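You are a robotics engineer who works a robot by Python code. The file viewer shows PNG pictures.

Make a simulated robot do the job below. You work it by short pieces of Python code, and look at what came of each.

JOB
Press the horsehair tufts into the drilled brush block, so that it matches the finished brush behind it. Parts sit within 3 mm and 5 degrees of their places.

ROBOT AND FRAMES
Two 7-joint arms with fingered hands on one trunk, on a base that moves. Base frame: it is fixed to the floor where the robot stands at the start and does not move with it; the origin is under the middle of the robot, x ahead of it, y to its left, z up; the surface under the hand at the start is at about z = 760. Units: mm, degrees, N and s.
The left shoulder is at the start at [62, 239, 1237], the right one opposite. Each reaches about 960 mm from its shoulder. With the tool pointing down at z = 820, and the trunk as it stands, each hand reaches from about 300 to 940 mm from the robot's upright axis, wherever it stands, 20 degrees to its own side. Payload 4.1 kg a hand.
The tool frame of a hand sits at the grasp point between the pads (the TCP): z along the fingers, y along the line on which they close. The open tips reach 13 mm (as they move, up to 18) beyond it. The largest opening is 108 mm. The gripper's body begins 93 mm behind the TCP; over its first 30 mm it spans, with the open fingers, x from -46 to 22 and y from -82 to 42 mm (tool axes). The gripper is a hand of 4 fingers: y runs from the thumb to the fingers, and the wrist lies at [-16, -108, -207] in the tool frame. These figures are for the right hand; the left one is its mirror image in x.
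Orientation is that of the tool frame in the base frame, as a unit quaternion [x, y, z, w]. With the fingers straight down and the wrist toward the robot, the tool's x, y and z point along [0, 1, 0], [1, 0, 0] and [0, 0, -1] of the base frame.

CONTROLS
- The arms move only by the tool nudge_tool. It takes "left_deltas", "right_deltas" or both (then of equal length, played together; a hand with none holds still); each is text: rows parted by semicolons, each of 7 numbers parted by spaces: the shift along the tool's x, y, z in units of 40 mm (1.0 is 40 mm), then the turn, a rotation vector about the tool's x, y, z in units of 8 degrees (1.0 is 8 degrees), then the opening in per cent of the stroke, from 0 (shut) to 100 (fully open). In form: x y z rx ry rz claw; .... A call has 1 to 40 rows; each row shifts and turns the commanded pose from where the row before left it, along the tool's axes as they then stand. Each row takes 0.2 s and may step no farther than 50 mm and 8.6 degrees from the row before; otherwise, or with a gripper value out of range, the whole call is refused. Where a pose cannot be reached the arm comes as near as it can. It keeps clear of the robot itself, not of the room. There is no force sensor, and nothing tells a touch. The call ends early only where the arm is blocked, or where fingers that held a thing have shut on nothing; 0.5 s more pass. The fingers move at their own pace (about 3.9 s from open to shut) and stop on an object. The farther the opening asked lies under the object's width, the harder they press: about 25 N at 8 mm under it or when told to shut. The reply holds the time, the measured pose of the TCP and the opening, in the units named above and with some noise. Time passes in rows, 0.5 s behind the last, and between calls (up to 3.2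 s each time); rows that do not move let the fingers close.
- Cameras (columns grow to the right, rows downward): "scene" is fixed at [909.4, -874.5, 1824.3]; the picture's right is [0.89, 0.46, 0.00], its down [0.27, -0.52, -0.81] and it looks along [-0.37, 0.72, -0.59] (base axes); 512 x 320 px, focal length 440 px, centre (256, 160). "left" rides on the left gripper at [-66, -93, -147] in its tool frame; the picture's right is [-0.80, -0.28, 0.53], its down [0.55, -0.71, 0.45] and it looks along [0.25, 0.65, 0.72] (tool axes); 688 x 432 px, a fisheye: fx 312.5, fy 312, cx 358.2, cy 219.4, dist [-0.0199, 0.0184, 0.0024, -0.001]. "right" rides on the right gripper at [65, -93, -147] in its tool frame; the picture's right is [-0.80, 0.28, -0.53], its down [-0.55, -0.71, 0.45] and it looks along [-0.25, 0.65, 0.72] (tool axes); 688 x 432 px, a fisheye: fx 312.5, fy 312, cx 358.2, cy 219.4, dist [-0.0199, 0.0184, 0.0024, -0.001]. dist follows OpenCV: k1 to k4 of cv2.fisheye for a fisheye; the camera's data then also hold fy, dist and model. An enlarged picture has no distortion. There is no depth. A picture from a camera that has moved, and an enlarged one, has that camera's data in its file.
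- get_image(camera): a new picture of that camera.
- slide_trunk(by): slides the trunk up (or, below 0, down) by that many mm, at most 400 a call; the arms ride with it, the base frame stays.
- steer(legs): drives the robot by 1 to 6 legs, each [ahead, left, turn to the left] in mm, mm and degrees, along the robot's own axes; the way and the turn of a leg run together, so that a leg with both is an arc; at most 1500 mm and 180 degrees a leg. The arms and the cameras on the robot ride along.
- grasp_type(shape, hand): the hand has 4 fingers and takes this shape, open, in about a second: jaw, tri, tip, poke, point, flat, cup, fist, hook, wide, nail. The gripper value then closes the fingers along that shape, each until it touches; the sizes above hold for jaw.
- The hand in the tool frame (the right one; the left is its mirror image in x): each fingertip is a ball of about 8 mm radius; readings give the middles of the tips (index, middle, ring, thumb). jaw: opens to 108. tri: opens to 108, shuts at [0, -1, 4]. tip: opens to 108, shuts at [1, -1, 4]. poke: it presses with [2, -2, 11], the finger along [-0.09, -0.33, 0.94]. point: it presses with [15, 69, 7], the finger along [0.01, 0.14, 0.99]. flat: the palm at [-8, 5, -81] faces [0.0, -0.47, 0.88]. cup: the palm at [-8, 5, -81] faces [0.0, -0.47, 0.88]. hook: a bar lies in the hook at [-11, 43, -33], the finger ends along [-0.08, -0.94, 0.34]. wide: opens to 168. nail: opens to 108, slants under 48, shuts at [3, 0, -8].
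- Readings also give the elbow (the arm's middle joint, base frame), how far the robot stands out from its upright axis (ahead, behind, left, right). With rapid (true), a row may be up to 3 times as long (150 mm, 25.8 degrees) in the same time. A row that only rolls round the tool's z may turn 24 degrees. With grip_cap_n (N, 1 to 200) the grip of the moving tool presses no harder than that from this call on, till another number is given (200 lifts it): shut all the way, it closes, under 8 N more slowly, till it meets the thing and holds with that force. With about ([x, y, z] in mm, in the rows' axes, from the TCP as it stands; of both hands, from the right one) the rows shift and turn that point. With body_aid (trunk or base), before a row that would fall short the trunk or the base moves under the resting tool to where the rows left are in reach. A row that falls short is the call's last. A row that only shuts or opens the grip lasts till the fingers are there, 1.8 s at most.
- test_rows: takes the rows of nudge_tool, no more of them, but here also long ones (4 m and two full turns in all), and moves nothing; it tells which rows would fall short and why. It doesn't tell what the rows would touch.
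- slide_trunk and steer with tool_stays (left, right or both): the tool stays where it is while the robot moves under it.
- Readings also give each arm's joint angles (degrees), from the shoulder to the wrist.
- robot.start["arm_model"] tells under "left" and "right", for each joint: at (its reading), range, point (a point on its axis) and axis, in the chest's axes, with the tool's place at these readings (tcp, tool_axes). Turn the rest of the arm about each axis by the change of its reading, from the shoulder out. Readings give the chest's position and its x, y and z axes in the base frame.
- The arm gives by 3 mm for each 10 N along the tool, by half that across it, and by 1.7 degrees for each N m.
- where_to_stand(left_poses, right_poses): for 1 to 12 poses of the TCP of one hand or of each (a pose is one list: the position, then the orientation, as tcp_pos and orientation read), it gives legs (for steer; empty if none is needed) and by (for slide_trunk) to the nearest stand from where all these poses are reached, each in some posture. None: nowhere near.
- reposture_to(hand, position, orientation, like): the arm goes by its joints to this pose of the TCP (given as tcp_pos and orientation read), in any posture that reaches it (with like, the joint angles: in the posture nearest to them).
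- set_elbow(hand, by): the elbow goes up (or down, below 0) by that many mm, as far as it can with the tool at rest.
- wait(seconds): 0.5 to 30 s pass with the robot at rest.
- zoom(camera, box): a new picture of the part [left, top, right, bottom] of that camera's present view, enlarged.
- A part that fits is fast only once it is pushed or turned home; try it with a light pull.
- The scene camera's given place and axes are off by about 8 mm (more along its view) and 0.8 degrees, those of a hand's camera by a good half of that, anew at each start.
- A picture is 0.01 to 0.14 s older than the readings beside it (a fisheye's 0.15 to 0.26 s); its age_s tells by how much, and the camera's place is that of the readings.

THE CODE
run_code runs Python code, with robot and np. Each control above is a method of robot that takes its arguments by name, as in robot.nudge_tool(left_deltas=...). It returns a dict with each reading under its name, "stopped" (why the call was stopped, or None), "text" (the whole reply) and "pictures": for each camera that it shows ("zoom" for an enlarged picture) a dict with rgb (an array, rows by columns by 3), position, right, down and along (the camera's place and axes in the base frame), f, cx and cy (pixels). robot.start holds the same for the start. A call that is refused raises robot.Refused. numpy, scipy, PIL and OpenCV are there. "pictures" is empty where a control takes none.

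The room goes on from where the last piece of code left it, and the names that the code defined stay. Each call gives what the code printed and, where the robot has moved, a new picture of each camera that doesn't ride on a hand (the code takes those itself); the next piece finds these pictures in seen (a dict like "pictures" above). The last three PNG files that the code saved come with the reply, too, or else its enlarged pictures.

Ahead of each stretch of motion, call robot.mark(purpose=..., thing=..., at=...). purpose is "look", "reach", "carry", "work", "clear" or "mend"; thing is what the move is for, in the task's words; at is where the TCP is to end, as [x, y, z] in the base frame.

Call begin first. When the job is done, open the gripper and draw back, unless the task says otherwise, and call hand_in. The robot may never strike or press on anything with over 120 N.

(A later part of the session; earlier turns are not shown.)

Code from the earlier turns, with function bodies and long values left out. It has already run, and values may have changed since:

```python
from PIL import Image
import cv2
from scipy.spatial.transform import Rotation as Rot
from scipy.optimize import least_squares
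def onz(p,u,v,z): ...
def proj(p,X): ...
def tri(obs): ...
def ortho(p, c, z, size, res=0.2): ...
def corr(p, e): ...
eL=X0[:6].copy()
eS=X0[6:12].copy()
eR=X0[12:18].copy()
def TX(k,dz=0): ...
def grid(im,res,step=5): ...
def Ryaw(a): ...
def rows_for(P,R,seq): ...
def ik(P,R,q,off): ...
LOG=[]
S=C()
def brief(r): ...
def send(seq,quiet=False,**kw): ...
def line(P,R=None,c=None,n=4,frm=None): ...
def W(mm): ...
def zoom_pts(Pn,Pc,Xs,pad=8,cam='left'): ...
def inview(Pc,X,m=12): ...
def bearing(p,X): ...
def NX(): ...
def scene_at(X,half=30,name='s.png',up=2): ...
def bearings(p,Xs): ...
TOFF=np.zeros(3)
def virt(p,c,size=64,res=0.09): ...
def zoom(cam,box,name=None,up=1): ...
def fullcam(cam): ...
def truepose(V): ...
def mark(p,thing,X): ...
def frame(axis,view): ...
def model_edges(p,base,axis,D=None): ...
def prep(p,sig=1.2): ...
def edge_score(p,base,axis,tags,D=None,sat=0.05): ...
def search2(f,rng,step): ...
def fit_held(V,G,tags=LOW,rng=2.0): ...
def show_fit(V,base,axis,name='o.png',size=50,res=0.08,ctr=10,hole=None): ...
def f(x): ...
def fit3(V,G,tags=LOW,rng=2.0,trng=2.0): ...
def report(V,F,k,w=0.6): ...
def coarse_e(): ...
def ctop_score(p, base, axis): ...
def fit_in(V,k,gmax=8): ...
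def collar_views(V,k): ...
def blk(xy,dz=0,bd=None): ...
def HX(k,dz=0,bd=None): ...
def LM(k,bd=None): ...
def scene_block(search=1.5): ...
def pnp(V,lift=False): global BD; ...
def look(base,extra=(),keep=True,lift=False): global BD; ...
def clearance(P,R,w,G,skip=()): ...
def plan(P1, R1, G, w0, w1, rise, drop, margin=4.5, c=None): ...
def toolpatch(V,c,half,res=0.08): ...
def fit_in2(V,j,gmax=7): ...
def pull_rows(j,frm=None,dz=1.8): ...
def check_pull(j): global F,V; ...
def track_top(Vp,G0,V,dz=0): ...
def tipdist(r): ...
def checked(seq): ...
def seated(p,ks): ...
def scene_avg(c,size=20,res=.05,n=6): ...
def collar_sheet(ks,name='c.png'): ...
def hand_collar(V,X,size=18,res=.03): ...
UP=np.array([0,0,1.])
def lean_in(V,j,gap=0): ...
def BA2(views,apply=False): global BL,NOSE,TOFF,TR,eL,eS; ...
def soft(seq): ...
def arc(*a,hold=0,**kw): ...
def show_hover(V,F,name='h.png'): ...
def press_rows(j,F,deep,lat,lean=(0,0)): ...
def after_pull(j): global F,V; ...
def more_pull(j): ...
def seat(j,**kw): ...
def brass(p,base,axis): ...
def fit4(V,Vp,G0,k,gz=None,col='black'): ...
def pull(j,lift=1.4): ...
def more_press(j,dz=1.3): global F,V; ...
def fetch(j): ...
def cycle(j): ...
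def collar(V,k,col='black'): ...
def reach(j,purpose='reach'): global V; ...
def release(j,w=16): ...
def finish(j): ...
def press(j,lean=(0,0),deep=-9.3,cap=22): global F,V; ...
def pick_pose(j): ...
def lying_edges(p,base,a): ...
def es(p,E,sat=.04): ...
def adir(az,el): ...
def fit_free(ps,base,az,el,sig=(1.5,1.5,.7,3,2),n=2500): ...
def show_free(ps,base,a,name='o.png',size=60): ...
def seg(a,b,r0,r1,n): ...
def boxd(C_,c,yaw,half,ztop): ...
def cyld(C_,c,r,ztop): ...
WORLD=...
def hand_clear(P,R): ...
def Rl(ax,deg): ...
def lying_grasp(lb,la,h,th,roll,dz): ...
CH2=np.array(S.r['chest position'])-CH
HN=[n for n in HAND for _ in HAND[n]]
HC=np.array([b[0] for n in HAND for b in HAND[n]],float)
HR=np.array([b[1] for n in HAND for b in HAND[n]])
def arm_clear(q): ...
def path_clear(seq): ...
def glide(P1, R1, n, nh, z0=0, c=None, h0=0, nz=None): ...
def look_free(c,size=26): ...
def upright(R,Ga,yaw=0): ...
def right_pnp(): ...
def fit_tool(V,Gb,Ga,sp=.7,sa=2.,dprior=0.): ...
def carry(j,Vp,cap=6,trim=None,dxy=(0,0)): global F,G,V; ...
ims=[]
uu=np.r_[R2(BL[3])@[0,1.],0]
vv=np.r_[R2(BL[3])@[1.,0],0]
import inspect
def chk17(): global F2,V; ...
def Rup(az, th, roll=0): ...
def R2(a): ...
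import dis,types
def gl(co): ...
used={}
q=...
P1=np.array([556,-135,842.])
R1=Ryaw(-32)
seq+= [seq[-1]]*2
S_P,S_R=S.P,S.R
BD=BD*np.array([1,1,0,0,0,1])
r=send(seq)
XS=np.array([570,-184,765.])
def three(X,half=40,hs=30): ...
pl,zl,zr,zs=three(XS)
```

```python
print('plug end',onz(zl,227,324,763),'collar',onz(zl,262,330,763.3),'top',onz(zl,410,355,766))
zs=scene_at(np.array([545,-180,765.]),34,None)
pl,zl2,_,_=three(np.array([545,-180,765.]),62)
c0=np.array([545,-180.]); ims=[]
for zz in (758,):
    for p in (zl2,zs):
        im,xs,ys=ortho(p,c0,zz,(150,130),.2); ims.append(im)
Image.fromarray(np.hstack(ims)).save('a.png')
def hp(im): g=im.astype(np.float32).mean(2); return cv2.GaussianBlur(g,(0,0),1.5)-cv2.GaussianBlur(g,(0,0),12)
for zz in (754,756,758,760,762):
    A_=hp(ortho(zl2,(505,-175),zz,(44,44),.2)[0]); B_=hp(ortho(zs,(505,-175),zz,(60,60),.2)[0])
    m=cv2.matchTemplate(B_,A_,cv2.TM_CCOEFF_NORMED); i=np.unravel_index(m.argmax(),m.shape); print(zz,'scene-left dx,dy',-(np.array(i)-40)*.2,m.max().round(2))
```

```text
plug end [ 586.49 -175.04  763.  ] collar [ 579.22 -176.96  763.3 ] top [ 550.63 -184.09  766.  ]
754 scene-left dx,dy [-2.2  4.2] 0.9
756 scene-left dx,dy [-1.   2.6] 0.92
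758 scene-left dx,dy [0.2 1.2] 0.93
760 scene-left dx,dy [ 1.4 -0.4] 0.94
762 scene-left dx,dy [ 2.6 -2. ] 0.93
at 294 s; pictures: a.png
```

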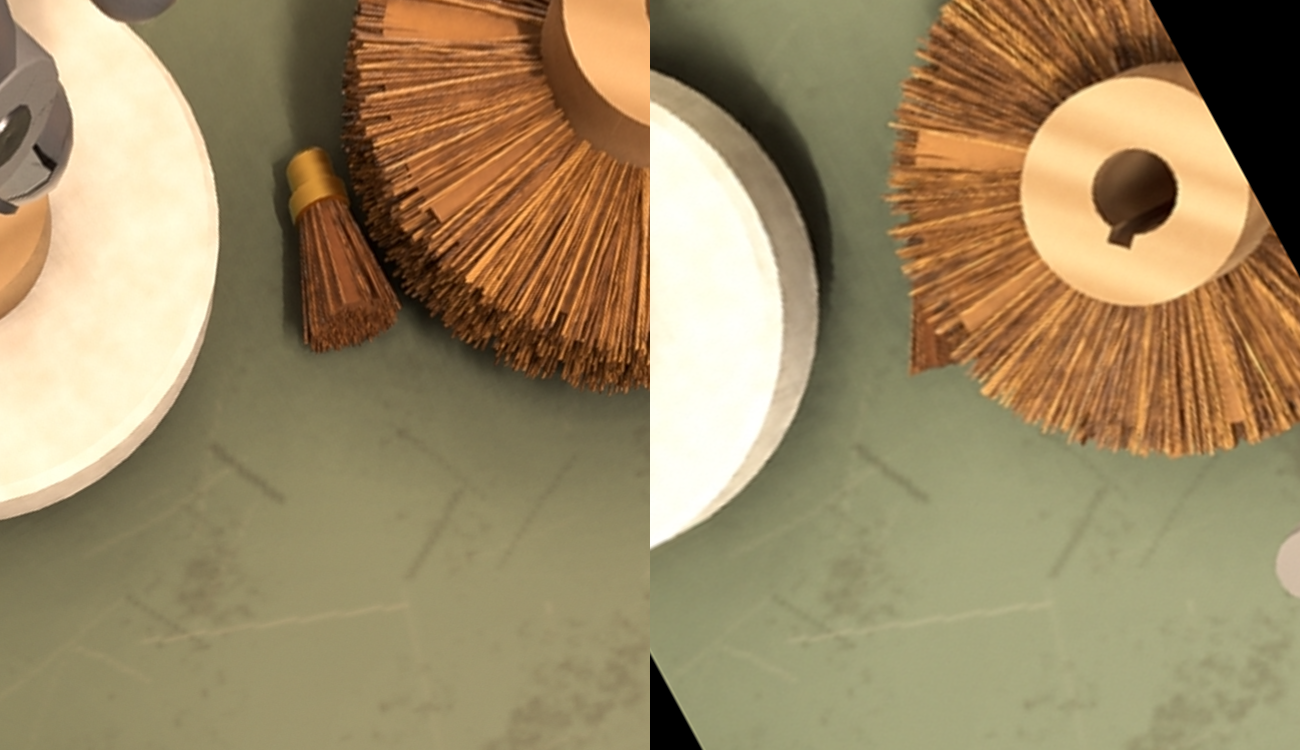

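```python
ZT=759.6
sb,sa=fit_free([zl],np.array([579.,-177,ZT+5.3]),194,5,sig=(1.5,1.5,.05,3,.5)); show_free([zl],sb,sa)
pl,zl3,_,_=three(np.array([575,-172,780.]),85)
zs3=corr(zoom('scene',[228,250,330,320]),eS)
ims=[]
for zz in (786,):
    for p in (zl3,zs3):
        im,xs,ys=ortho(p,(575,-172),zz,(130,190),.28); im=grid(im,.28,10)
        for c_,r_ in (((562.4,-109),49),((592.8,-237.2),55)):
            cv2.circle(im,(int((ys[0]-c_[1])/.28),int((xs[0]-c_[0])/.28)),int(r_/.28),(0,0,255),1,cv2.LINE_AA)
        ims.append(im)
r1=np.hstack(ims); ims=[]
for p in (zl3,zs3):
    im,xs,ys=ortho(p,(575,-172),797,(130,190),.28); ims.append(grid(im,.28,10))
Image.fromarray(np.vstack([r1,np.hstack(ims)])).save('a.png')
```

```text
free fit [ 576.68 -177.28  764.89  195.09    5.82] score 0.82
at 294 s; pictures: o.png, a.png
```

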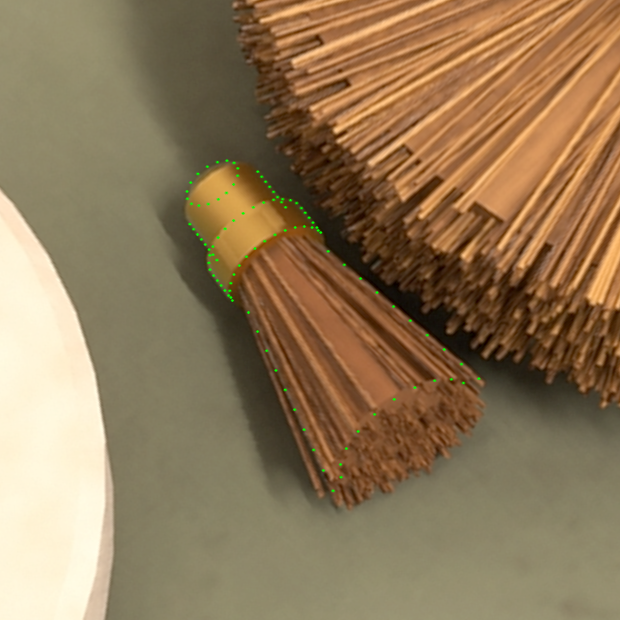

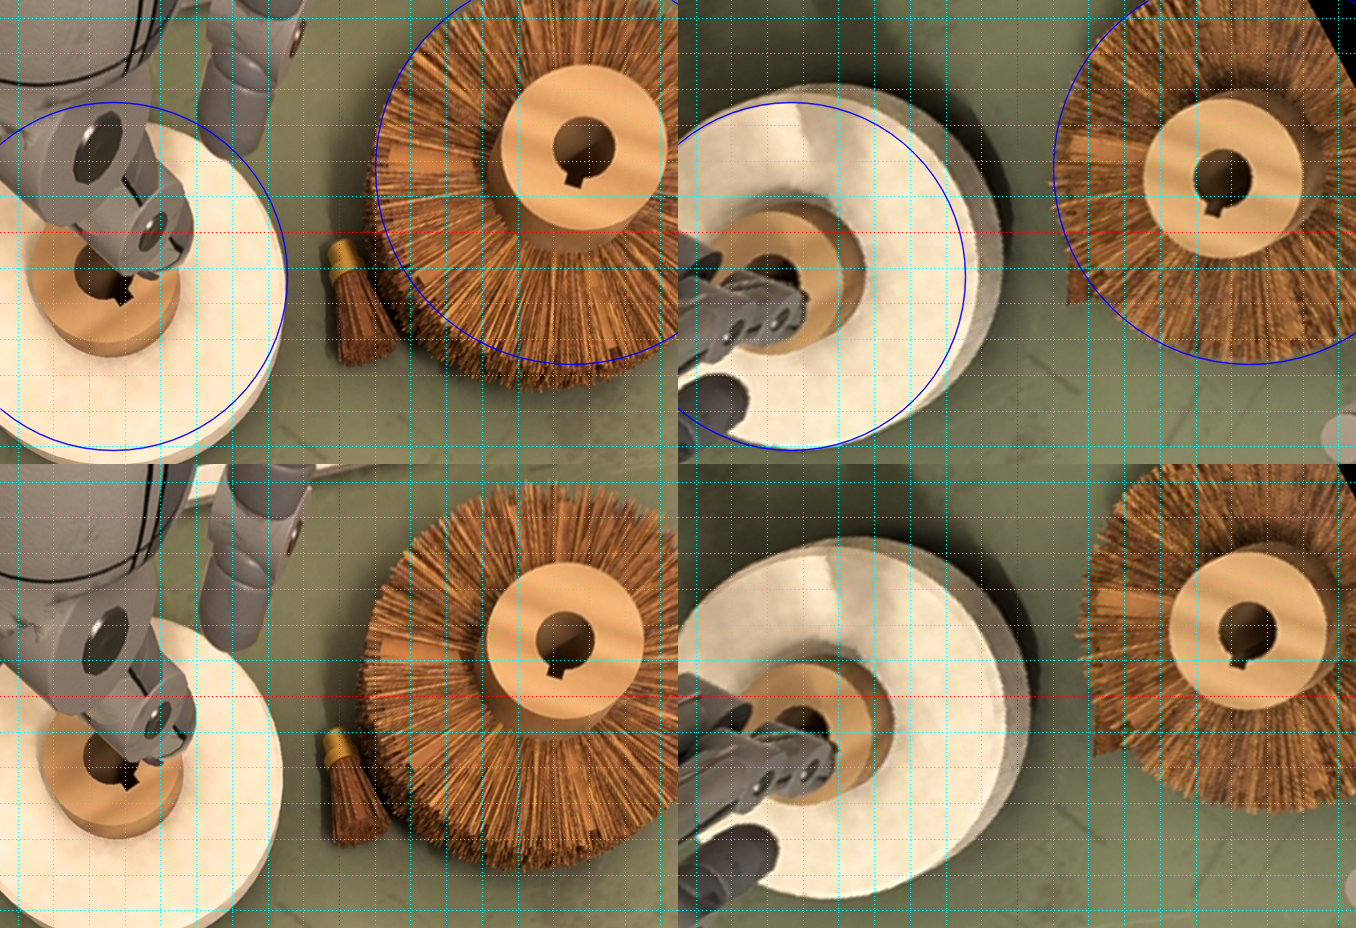

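```python
WT=np.array([592.,-236.]); WW=np.array([562.2,-106.4]); GC=np.array([576.5,-168.8,ZT])
WORLD['tan']=lambda C_:np.minimum(cyld(C_,WT,55.5,788),cyld(C_,WT,22,796))
WORLD['white']=lambda C_:np.minimum(cyld(C_,WW,50,783),cyld(C_,WW,20,790))
seen_w={}
for P_,R_,c_,r_ in LOG:
    if r_.get('left_shape')=='tip' and r_['left_width']>20: seen_w[round(r_['left_width'])]=(r_['left_fingertips'][0],r_['left_fingertips'][3],round(c_,1))
print(seen_w)
REFS=[zl3,zl2]
pl,zl4,_,_=three(np.array([490,-215,765.]),70); REFS.append(zl4)
ims=[grid(ortho(p,(510,-200),ZT,(240,200),.3)[0],.3,20) for p in (zl4,zl2)]
Image.fromarray(np.hstack(ims)).save('a.png')
q=np.array(S.r['left_joint angles'])
SD=GC-vv*102-uu*14
for nm,P_,R_ in [('pinch',(566,-178.5,774),Ryaw(15)),('down',SD+[0,0,14],Ryaw(-75)),('regrip',SD+uu*10+[0,0,12],Ryaw(15)@Rl([0,1,0],-50)),('hole',HX((0,0),24),Ryaw(-12)@Rl([0,1,0],35))]:
    P_=np.array(P_,float); q,e_,el_=ik(P_,R_,q,CH2); print(nm,P_,q.round(0),round(e_,2),el_.round(0),hand_clear(P_,R_),arm_clear(q))
```

```text
{23: ([-0.4, 18.1, 4.5], [1.6, -18.8, 3.4], 19.4), 22: ([0.4, 17.5, 4.3], [1.0, -18.9, 3.0], 19.4), 21: ([-0.5, 17.1, 2.7], [0.1, -18.3, 3.3], 17.6), 20: ([-0.2, 17.4, 3.9], [0.6, -17.9, 2.8], 17.6)}
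pinch [ 566.  -178.5  774. ] [ 39. -20. -70.  31.  -9. -63. 100.] 0.0 [ 270.   54. 1117.] (-3.2, 'index', 'tan') (95.4, 'discs')
down [ 480.44 -205.86  773.6 ] [  65.   -1. -127.   58.    0.   -6.   92.] 0.0 [ 406.  147. 1206.] (14.5, 'index', 'table') (93.6, 'black')
regrip [ 478.15 -196.13  771.6 ] [ 27.   4. -89.  56. -50. -40. 172.] 0.01 [ 244.  220. 1050.] (-1.9, 'thumb', 'discs') (-4.5, 'discs')
hole [320.17 251.55 808.03] [  33.   42. -119.  114.  -19. -102.   96.] 0.0 [ 263.  460. 1143.] (-2.9, 'index', 'tufts') (166.7, 'tufts')
at 294 s; pictures: a.png
```

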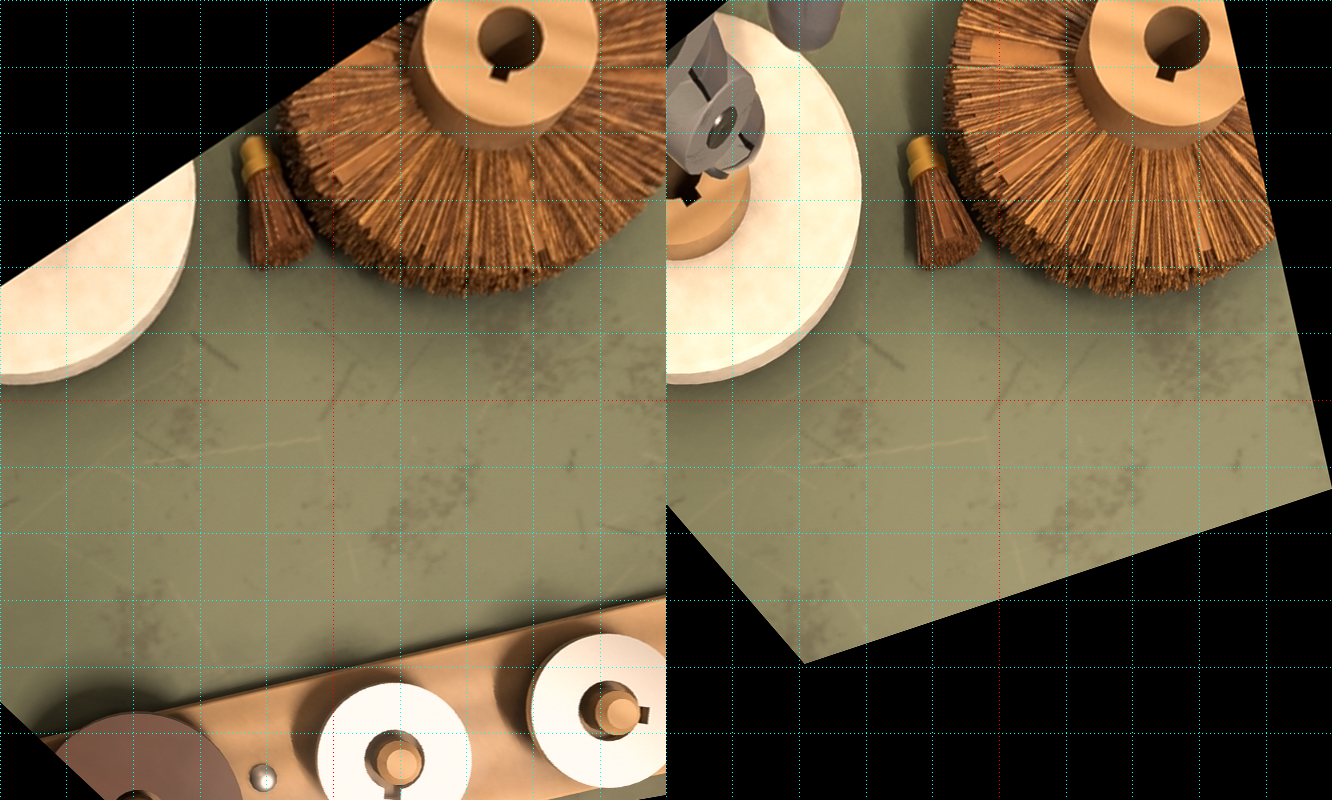

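```python
HC0=HC.copy()
def fingers(w):
    # fingertip balls and links for an opening w (tip shape)
    d=(w-10)/2; C_=HC0.copy()
    for i,n in enumerate(HN):
        f=np.clip(1+C_[i,2]/95,0,1)
        if n=='thumb': C_[i,1]-=d*f*.9; C_[i,0]+=d*f*.14
        if n=='index': C_[i,1]+=d*f*.9; C_[i,0]-=d*f*.08
    return np.vstack([C_,[-1-d*.08,12.5+d,4],[d*.14,-14-d,3]]),np.r_[HR,8,8.5],list(HN)+['iball','tball']
def hclear(P,R,w,skip=()):
    C_,r_,n_=fingers(w); C_=P+C_@R.T; o=[]
    for n,f in WORLD.items():
        if n in skip: continue
        d=f(C_)-r_; i=d.argmin(); o.append((round(float(d[i]),1),n_[i],n))
    return min(o)
ah=sa*[1,1,0]; ah/=np.linalg.norm(ah); lt=np.cross(ah,UP); print(lt)
mid=sb+sa*10.7
Rg=Ryaw(19); Pg=np.r_[(mid+lt*1.5)[:2],ZT+14.5]
Ph=Pg+[0,0,19]
seq=glide(Ph,Rg,11,9,2,c=W(47)); seq+=[seq[-1]]*2
for s_ in seq[:-2]+[(Pg,Rg,0)]: print(s_[0].round(0),hclear(s_[0],s_[1],47,('table',)))
checked(seq)
mark('mend','brown horsehair tuft',Pg)
r=send(seq); print(r['left_joint angles'],r['left_elbow'],r['chest position'])
pl,zl,zr,zs=three(np.array([560,-182,772.]),45,30)
Image.fromarray(pl['rgb']).resize((1376,864)).save('a.png'); Image.fromarray(np.hstack([zl['rgb'],zr['rgb']])).save('b.png'); Image.fromarray(zs['rgb']).resize((1024,640)).save('c.png')
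```

```text
[-0.26  0.97  0.  ]
[ 556. -136.  842.] (42.6, 'tball', 'white')
[ 557. -140.  842.] (43.4, 'tball', 'white')
[ 559. -146.  841.] (44.1, 'tball', 'white')
[ 560. -153.  836.] (40.3, 'iball', 'tan')
[ 562. -161.  830.] (33.1, 'iball', 'tan')
[ 564. -168.  822.] (24.8, 'iball', 'tan')
[ 565. -174.  813.] (16.3, 'iball', 'tan')
[ 566. -177.  805.] (8.8, 'iball', 'tan')
[ 566. -179.  799.] (3.9, 'iball', 'tan')
[ 566. -179.  795.] (2.1, 'iball', 'tan')
[ 566. -179.  793.] (1.8, 'iball', 'tan')
[ 566. -179.  774.] (1.8, 'iball', 'tan')
Traceback (most recent call last):
  File "code124", line 24, in <module>
    r=send(seq); print(r['left_joint angles'],r['left_elbow'],r['chest position'])
  File "code12", line 11, in send
    r=robot.nudge_tool(left_deltas=rows_for(S.P,S.R,seq),**kw)
Refused: row 5 steps farther than a row can; nothing moved
at 294 s; pictures: scene
```

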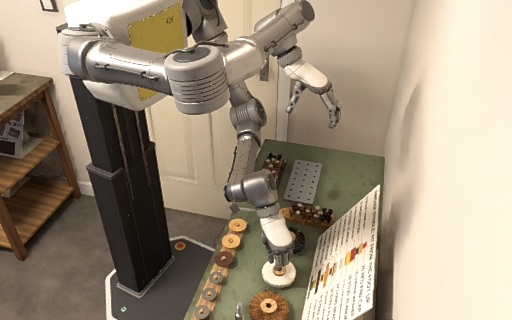

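```python
seq=glide(Ph,Rg,12,10,3,c=W(47)); seq+=[seq[-1]]*2
r=send(seq); print(r['left_joint angles'],r['left_elbow'],r['chest position'])
pl,zl,zr,zs=three(np.array([560,-182,772.]),45,30)
Image.fromarray(pl['rgb']).resize((1376,864)).save('a.png'); Image.fromarray(np.hstack([zl['rgb'],zr['rgb']])).save('b.png'); Image.fromarray(zs['rgb']).resize((1024,640)).save('c.png')
```

```text
t 298.4 tcp [ 569.1 -177.8  792.2] err [ 3.09  0.8  -0.9 ] rot [-0.    0.    0.12] w 42.8 tips [0.2, 30.9, 3.8] [3.0, -30.6, 2.9] stop None
[54.8, -13.2, -103.7, 45.8, 27.3, -70.3, 120.0] [339.8, 83.1, 1159.2] [6.3, -1.7, 1395.6]
at 298 s; pictures: scene, a.png, b.png, c.png
```

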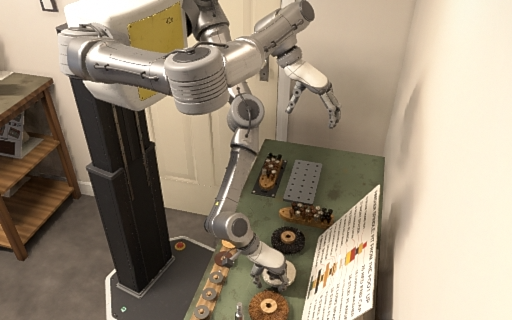

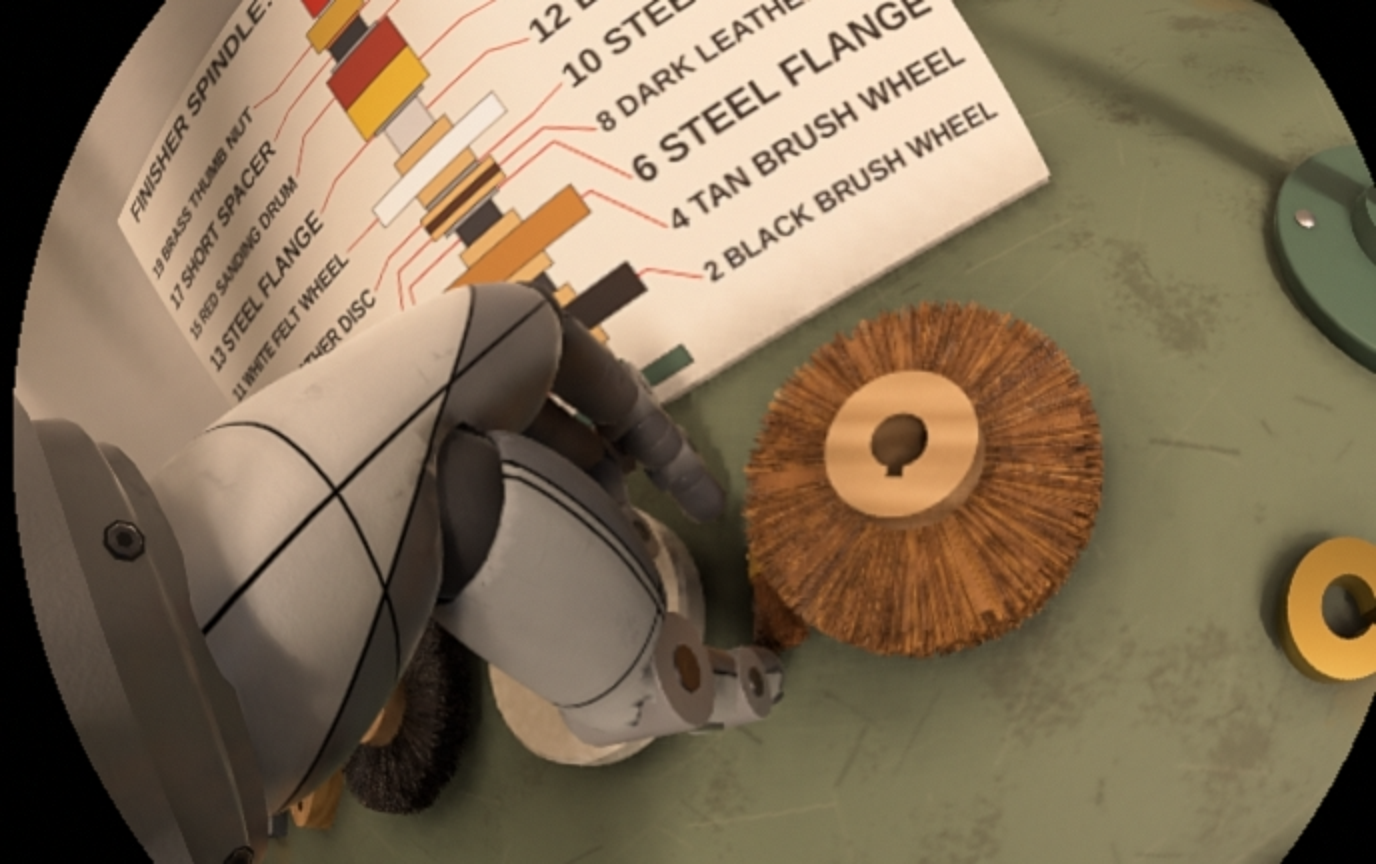

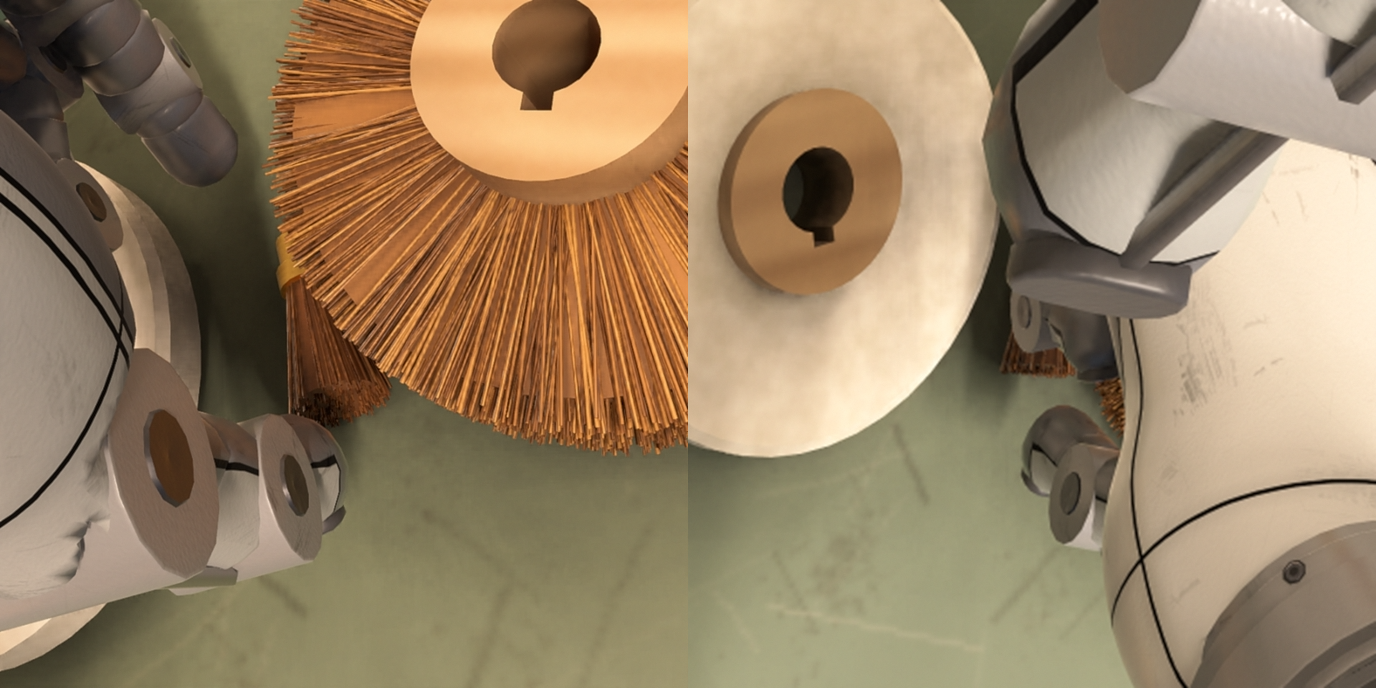

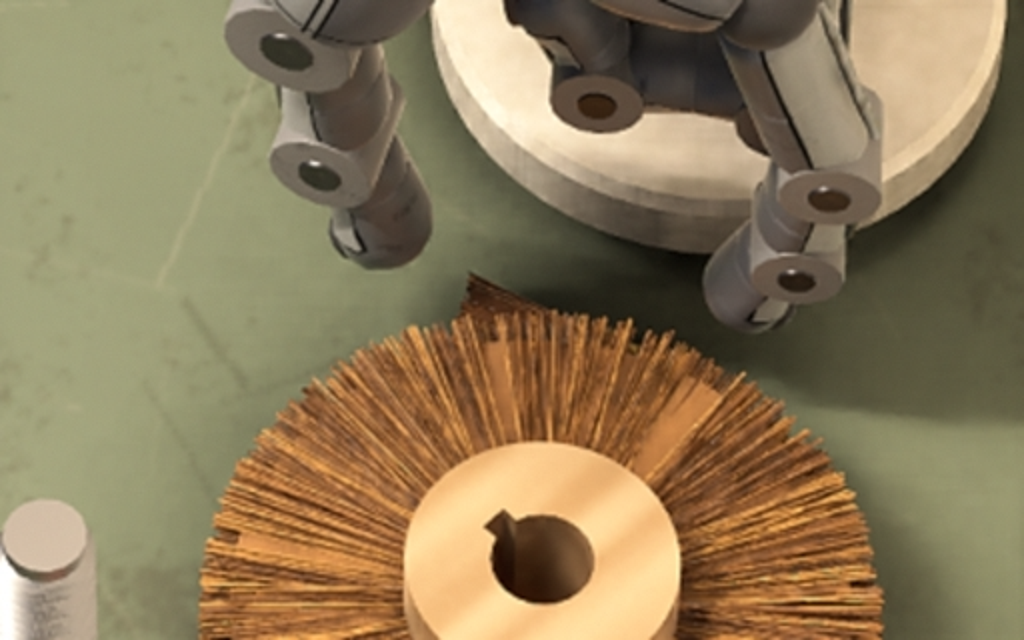

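```python
PATCH=[((524,-163,ZT),1),((519,-200,ZT),1),((501,-157,ZT),1),((497,-186,ZT),1),((527,-256,ZT),2),((517,-223,ZT),1),((484,-232,ZT),2),((470,-220,ZT),2),((491,-271,ZT),2),((511,-292,ZT),2),((443,-141,ZT),2),((488,-135,ZT),2),((590,-236,795.5),0)]
def local(X=None,half=40,verbose=True):
    Pn=fullcam('left'); Pc=corr(Pn,eL); ob=[]
    for c_,ri in PATCH:
        c_=np.array(c_,float)
        if not inview(Pc,c_): continue
        try: pz=corr(zoom_pts(Pn,Pc,[c_+[a,b,0] for a in(-22,22) for b in(-22,22)],2),eL)
        except Exception as e: continue
        A_=hp(ortho(REFS[ri],c_[:2],c_[2],(26,26),.2)[0]); B_=hp(ortho(pz,c_[:2],c_[2],(36,36),.2)[0])
        m=cv2.matchTemplate(B_,A_,cv2.TM_CCOEFF_NORMED); i=np.unravel_index(m.argmax(),m.shape); d=-(np.array(i)-25)*.2
        if m.max()>.62: ob.append((c_,bearing(pz,c_+np.r_[d,0]),d,m.max()))
    if verbose: print([(o[0][:2].tolist(),o[2].round(1).tolist(),round(float(o[3]),2)) for o in ob])
    def f(d):
        b,n=bearings(corr(Pn,eL+d),[o[0] for o in ob]); return np.r_[d[:3]/1.5,d[3:]/.15,((b-np.array([o[1] for o in ob]))*n/.15).ravel()]
    x=least_squares(f,np.zeros(6),loss='soft_l1').x if ob else np.zeros(6)
    V={'cam':Pn,'e':eL+x,'cP':S.P.copy(),'cR':S.R.copy(),'tips':np.array(S.r['left_fingertips'])}; V['tP'],V['tR']=truepose(V)
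    print('local',len(ob),V['tP']-S.P,Rot.from_matrix(V['tR']@S.R.T).as_rotvec(degrees=True))
    if X is not None:
        V['z']=corr(zoom_pts(Pn,corr(Pn,V['e']),[X+np.array([a,b,h]) for a in(-half,half) for b in(-half,half) for h in(-8,12)],2),V['e']); V['s']=scene_at(X,26,None)
    return V
def over(V,ps,b,a,X,size=100,name='o.png'):
    ims=[]; P,R=truepose(V)
    for p in ps:
        q=virt(p,X,size,size/(1380/len(ps))); im=(255*(q['rgb']/255.)**0.75).astype(np.uint8); E=lying_edges(p,b,a)
        for X_,_ in E[0]+E[1]:
            for uv in proj(q,X_)-.5: cv2.circle(im,tuple(np.round(uv*16).astype(int).tolist()),12,(0,255,0),-1,cv2.LINE_AA,4)
        for i,rad in((0,7.4),(3,8.3)):
            X_=P+R@(V['tips'][i]+TOFF); c=proj(q,X_)-.5; rr=rad*q['f']/((X_-q['position'])@q['along'])
            cv2.circle(im,tuple(np.round(c*16).astype(int).tolist()),int(rr*16),(255,0,0),1,cv2.LINE_AA,4)
        ims.append(im)
    Image.fromarray(np.hstack(ims)).save(name)
def balls(V,b,a):
    P,R=truepose(V); h=a*[1,1,0]; h/=np.linalg.norm(h); l=np.cross(h,UP)
    for n,i in(('index',0),('thumb',3)):
        X_=P+R@(V['tips'][i]+TOFF); print(n,X_,'along %.1f side %.1f height %.1f'%((X_-b)@h,(X_-b)@l,X_[2]-ZT),'to tan rim %.1f'%(np.linalg.norm(X_[:2]-WT)-55))
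X=np.array([566,-179,776.]); V=local(X); over(V,[V['z'],V['s'],zr],sb,sa,X); balls(V,sb,sa)
```

```text
[([519.0, -200.0], [-0.4, 0.2], 0.9), ([501.0, -157.0], [-0.4, 0.0], 0.97), ([497.0, -186.0], [-0.2, 0.0], 0.94), ([527.0, -256.0], [-0.2, 0.6], 0.92), ([517.0, -223.0], [-0.4, 0.4], 0.82), ([491.0, -271.0], [-0.2, 0.6], 0.96), ([511.0, -292.0], [-0.2, 1.0], 0.97), ([590.0, -236.0], [-0.8, 0.2], 0.95)]
local 8 [ 0.28 -0.62  1.08] [-0.08 -0.02 -0.04]
index [ 595.18 -168.78  790.41] along -20.1 side 3.4 height 30.8 to tan rim 12.3
thumb [ 536.11 -186.11  791.32] along 41.5 side 2.0 height 31.7 to tan rim 19.9
at 298 s; pictures: o.png
```

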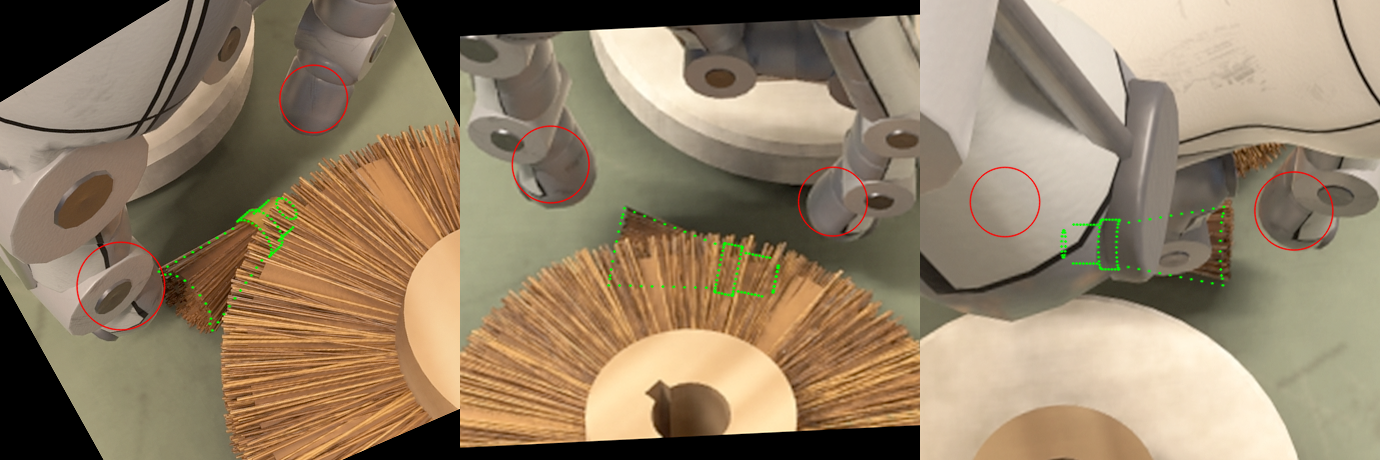

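```python
Pg=S.P-lt*1.5-[0,0,19.8]
mark('mend','brown horsehair tuft',Pg)
s=line(Pg,n=5); r=send(s+[s[-1]]*2)
X=np.array([566,-179,770.]); V=local(X,verbose=False); zr=three(X)[2]; over(V,[V['z'],V['s']],sb,sa,X); balls(V,sb,sa)
```

```text
t 299.5 tcp [ 568.1 -178.9  783.8] err [ 1.69  1.15 10.5 ] rot [-0.    0.    0.12] w 42.8 tips [0.2, 30.9, 3.8] [3.0, -30.6, 2.9] stop None
local 5 [-0.14  0.34 10.83] [-0.   -0.01  0.01]
index [ 595.14 -169.24  780.37] along -19.9 side 3.0 height 20.8 to tan rim 11.8
thumb [ 536.09 -186.63  781.26] along 41.6 side 1.5 height 21.7 to tan rim 19.6
at 299 s; pictures: scene, o.png
```

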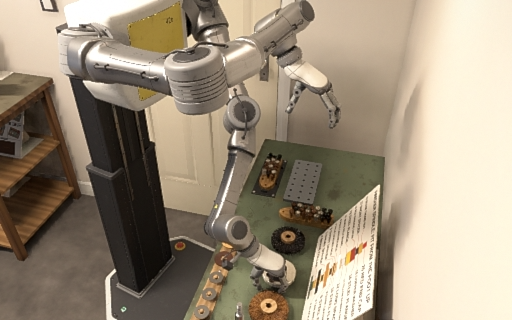

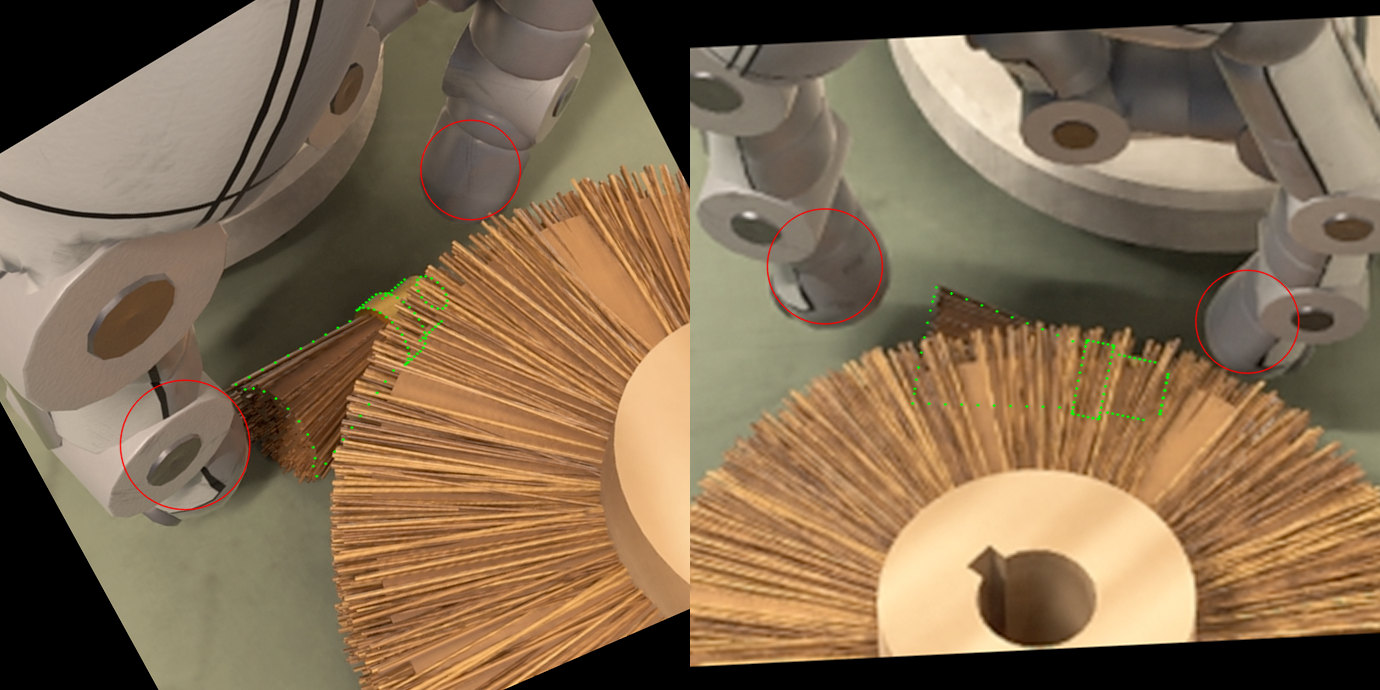

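```python
print(r['text'])
```

```text
clock: 299.5
left_tcp_pos: [568.1, -178.9, 783.8]
left_orientation: [0.58, 0.815, 0.0, 0.0]
left_width: 42.8
left_shape: tip
left_fingertips: [[0.2, 30.9, 3.8], [9.8, -4.3, -50.9], [26.3, -8.4, -60.3], [3.0, -30.6, 2.9]]
left_joint angles: [53.8, -14.8, -104.5, 42.1, 27.4, -68.3, 119.5]
left_elbow: [331.7, 77.6, 1157.3]
left hand out of reach, approached as far as the arm can: row 3 (row 3: the arm would meet the robot's body; short by 4.0 mm and 0.0 degrees)
right_tcp_pos: [566.5, 39.2, 1247.9]
right_orientation: [0.707, 0.707, -0.001, -0.001]
right_width: 107.8
right_shape: jaw
right_fingertips: [[9.1, 60.4, 3.9], [-9.6, 62.5, 2.8], [-28.1, 61.9, -0.8], [-7.2, -60.7, 2.5]]
right_joint angles: [93.4, 35.0, -69.7, 103.9, -117.9, 91.1, -92.9]
right_elbow: [460.4, -308.9, 1472.9]
left joints allow a turn about the tool's z of: [110.0, 0.0]
trunk travel left (down, up): [-902.0, 38.0]
robot x, y, heading: [-1.5, 0.8, -0.1]
stands out: [649.0, 289.0, 322.0, 365.0]
chest position: [6.2, -1.7, 1395.6]
chest axes: [[1.0, 0.0, -0.0043], [0.0, 1.0, 0.001], [0.0043, -0.001, 1.0]]
at 299 s; pictures: none, as the robot has not moved
```

```python
def send(seq,quiet=False,**kw):
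    r=robot.nudge_tool(left_deltas=rows_for(S.P,S.R,seq),**kw)
    S.P,S.R,S.c=np.array(seq[-1][0],float),seq[-1][1],seq[-1][2]; S.r=r
    LOG.append((S.P.copy(),S.R.copy(),S.c,{k:v for k,v in r.items() if k!='pictures'}))
    if not quiet: brief(r)
    if r['stopped'] or 'out of reach' in r['text']: print(r['text']); raise RuntimeError('stopped')
    return r
S.P=V['tP']-np.array([.2,-.5,1.0]); print(S.P)
def tr_(seq): return robot.test_rows(left_deltas=rows_for(S.P,S.R,seq))['text']
print(tr_([(S.P,S.R,S.c)])); print(S.P+V['tips']@S.R.T)
print(tr_(line(Pg,n=3)))
Pout=S.P-vv*45+uu*5
print(tr_(line(Pout+[0,0,8],n=5)+[(Pout,S.R,S.c)]))
R3=Ryaw(-75)@Rl([0,1,0],40); P3=Pout+ah*10-[0,0,12]
print(tr_(line(P3+[0,0,30],R3,n=20)+[(P3,R3,S.c)]))
qq=lambda R:Rot.from_matrix(R).as_quat().tolist()
print(robot.where_to_stand(left_poses=[Pg.tolist()+qq(S.R),(Pout-[0,0,11]).tolist()+qq(S.R),P3.tolist()+qq(R3)])['text'])
```

```text
[ 566.07 -179.21  783.13]
every row is in reach
left fingertips at the last pose, as now bent (base frame): [[597.0, -169.0, 780.0], [561.0, -171.0, 835.0], [551.0, -156.0, 844.0], [538.0, -186.0, 781.0]]
[[ 595.22 -168.97  779.33]
 [ 558.81 -171.35  834.03]
 [ 549.56 -157.08  843.43]
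 [ 536.16 -186.34  780.23]]
left hand would fall short: row 2 (row 2: the arm would meet the robot's body; short by 5.0 mm and 0.0 degrees; the last pose is in reach with the trunk moved by -100.0 mm; with body_aid the robot looks for a place from which the rows are in reach)
left fingertips at the last pose, as now bent (base frame): [[598.0, -170.0, 770.0], [561.0, -172.0, 825.0], [552.0, -157.0, 834.0], [538.0, -187.0, 771.0]]
every row is in reach
left fingertips at the last pose, as now bent (base frame): [[552.0, -174.0, 780.0], [516.0, -176.0, 835.0], [506.0, -162.0, 844.0], [493.0, -192.0, 780.0]]
every row is in reach
left fingertips at the last pose, as now bent (base frame): [[524.0, -216.0, 768.0], [488.0, -190.0, 817.0], [494.0, -184.0, 835.0], [510.0, -156.0, 771.0]]
legs: [[75.0, -75.0, 0.0]]
by: -100.0
at 299 s; pictures: scene
```

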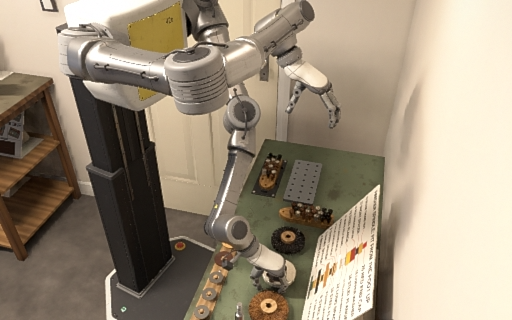

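```python
Rg=Rl(ah,7)@S.R; print(Rg[:,2])
cb=np.array([1.6,0,3.5])
Pg=S.P+S.R@cb-lt*1.7-[0,0,9.8]-Rg@cb
s=line(Pg,Rg,n=4); t_=tr_(s); print(t_,hclear(Pg,Rg,47,('table',)))
assert t_.startswith('every') and Rg[1,2]<0
r=send(s+[s[-1]]*2)
V=local(X,verbose=False); over(V,[V['z'],V['s']],sb,sa,X); balls(V,sb,sa)
```

```text
[ 0.03 -0.12 -0.99]
every row is in reach
left fingertips at the last pose, as now bent (base frame): [[598.0, -170.0, 770.0], [560.0, -166.0, 824.0], [550.0, -150.0, 831.0], [538.0, -188.0, 771.0]] (-0.5, 'iball', 'tan')
t 300.8 tcp [ 568.6 -180.4  775.8] err [2.21 0.03 2.31] rot [ 0.27 -0.16  0.1 ] w 42.8 tips [0.2, 30.9, 3.8] [3.0, -30.6, 2.9] stop None
local 6 [-0.42  0.22  1.15] [0.03 0.04 0.04]
index [ 594.97 -170.19  770.58] along -19.5 side 2.1 height 11.0 to tan rim 10.9
thumb [ 535.89 -187.49  771.67] along 42.0 side 0.8 height 12.1 to tan rim 19.2
at 301 s; pictures: scene, o.png
```

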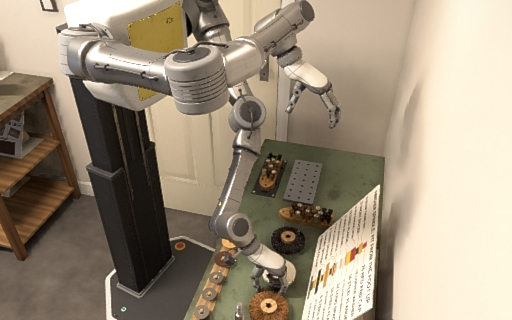

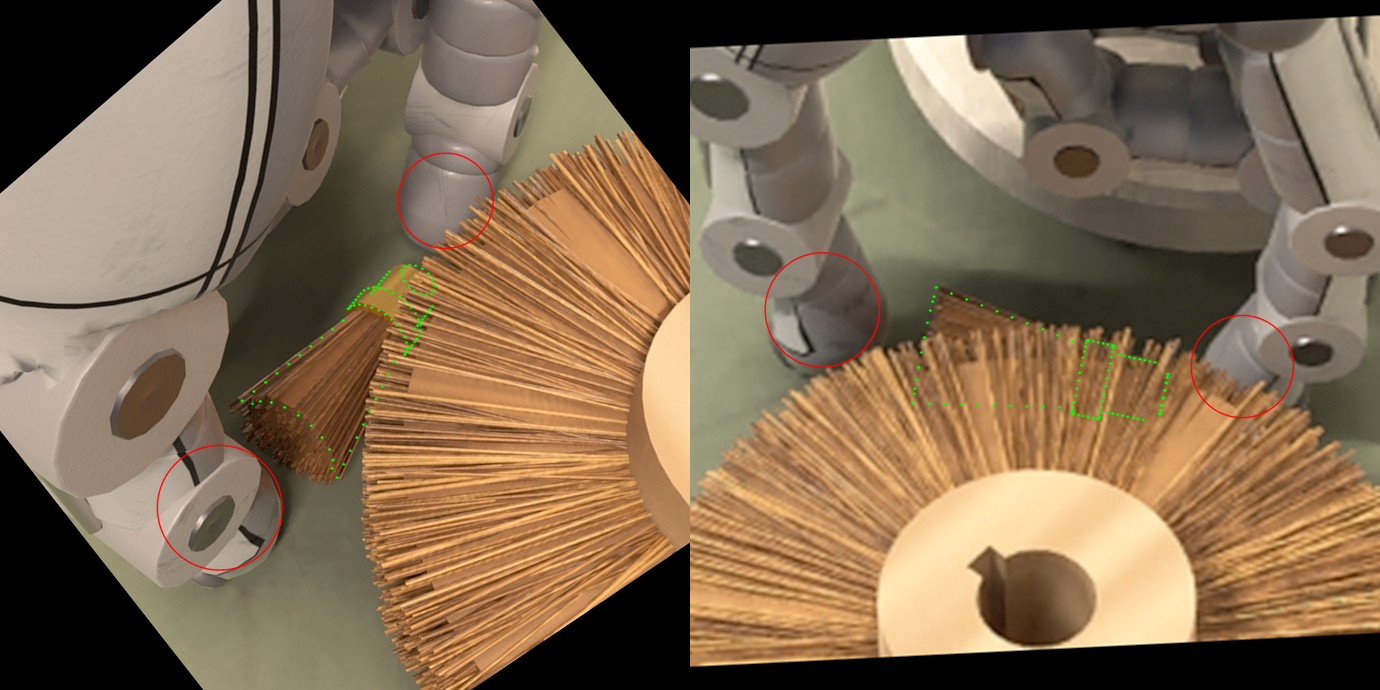

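```python
Pg=S.P-lt*.6-[0,0,.9]
r=send([(Pg,S.R,S.c),(Pg,S.R,W(27))],grip_cap_n=3); print(tipdist(r))
V=local(X,verbose=False); over(V,[V['z'],V['s']],sb,sa,X); balls(V,sb,sa)
```

```text
t 302.3 tcp [ 568.7 -181.   774.6] err [2.15 0.01 2.01] rot [ 0.27 -0.16  0.1 ] w 30.1 tips [-0.3, 24.9, 4.2] [1.1, -23.0, 3.3] stop None
47.92890568331391
local 7 [ 0.55 -0.12  2.35] [ 0.03  0.03 -0.  ]
index [ 590.61 -173.59  770.6 ] along -14.4 side -0.1 height 11.0 to tan rim 7.4
thumb [ 544.83 -187.74  771.73] along 33.5 side -1.8 height 12.1 to tan rim 12.5
at 302 s; pictures: scene, o.png
```

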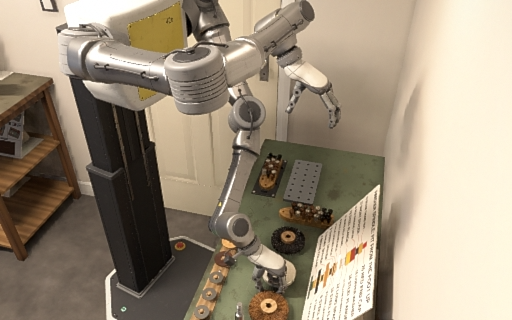

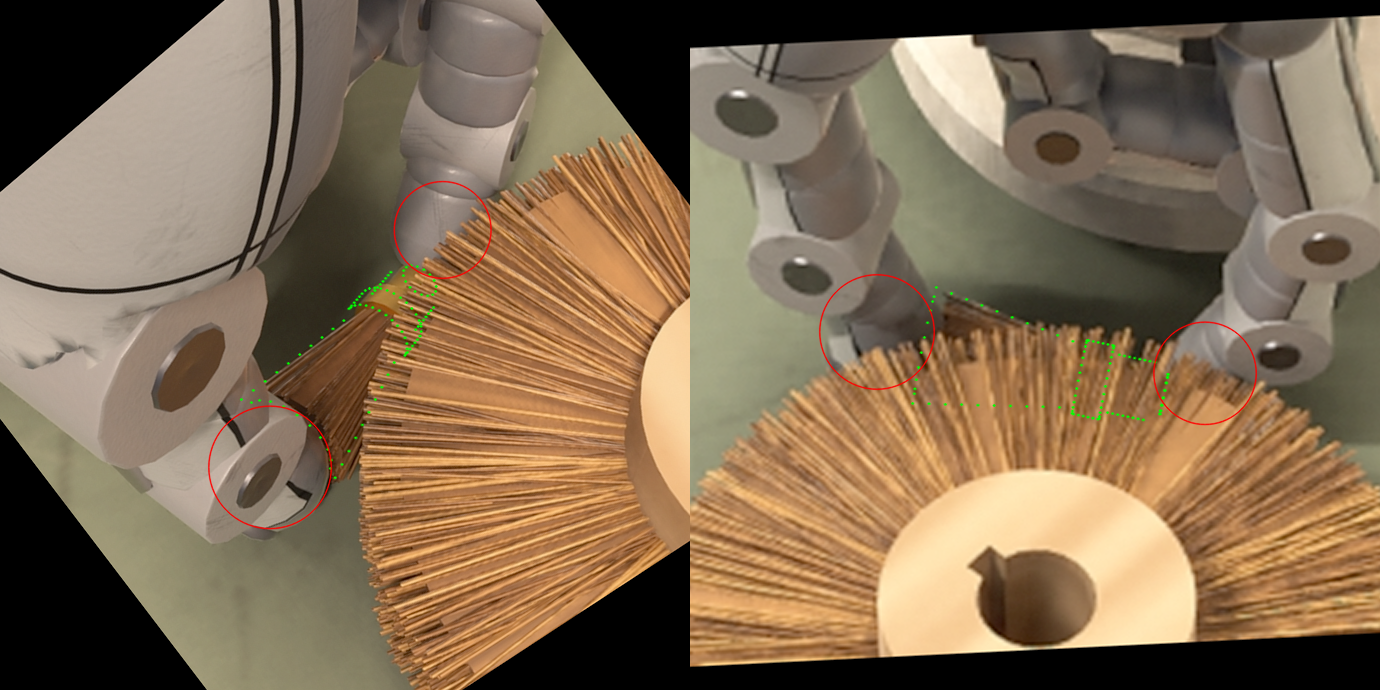

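```python
P0=S.P.copy()
prof=[(0,.5,1.5),(1,3,3.5),(4,5.5,4.2),(10,6.3,4.2),(18,6.5,4.2),(27,6.5,4.2),(35,6.5,4.2),(41.5,6.5,3.8),(45,6.5,2.8),(46,6.5,1.6),(46,6.5,1.0)]
seq=[(P0-vv*a+uu*b+[0,0,h],S.R,S.c) for a,b,h in prof]; seq=checked(seq+[seq[-1]]*2)
mark('mend','brown horsehair tuft',seq[-1][0])
r=send(seq); print(tipdist(r))
sb1=sb-vv*46+uu*6.; X=sb1+sa*10+[0,0,4]
V=local(X,verbose=False); over(V,[V['z'],V['s']],sb1,sa,X); balls(V,sb1,sa)
```

```text
t 305.4 tcp [ 522.1 -184.9  774.3] err [1.81 0.35 0.71] rot [ 0.27 -0.16  0.1 ] w 32.0 tips [-0.3, 24.9, 4.2] [1.5, -22.3, 3.0] stop None
47.24955026240991
local 7 [-0.27  0.77  1.37] [ 0.    0.03 -0.04]
index [ 543.53 -176.96  770.61] along -13.9 side 1.5 height 11.0 to tan rim 21.4
thumb [ 498.26 -190.44  772.  ] along 33.4 side 0.3 height 12.4 to tan rim 49.2
at 305 s; pictures: scene, o.png
```

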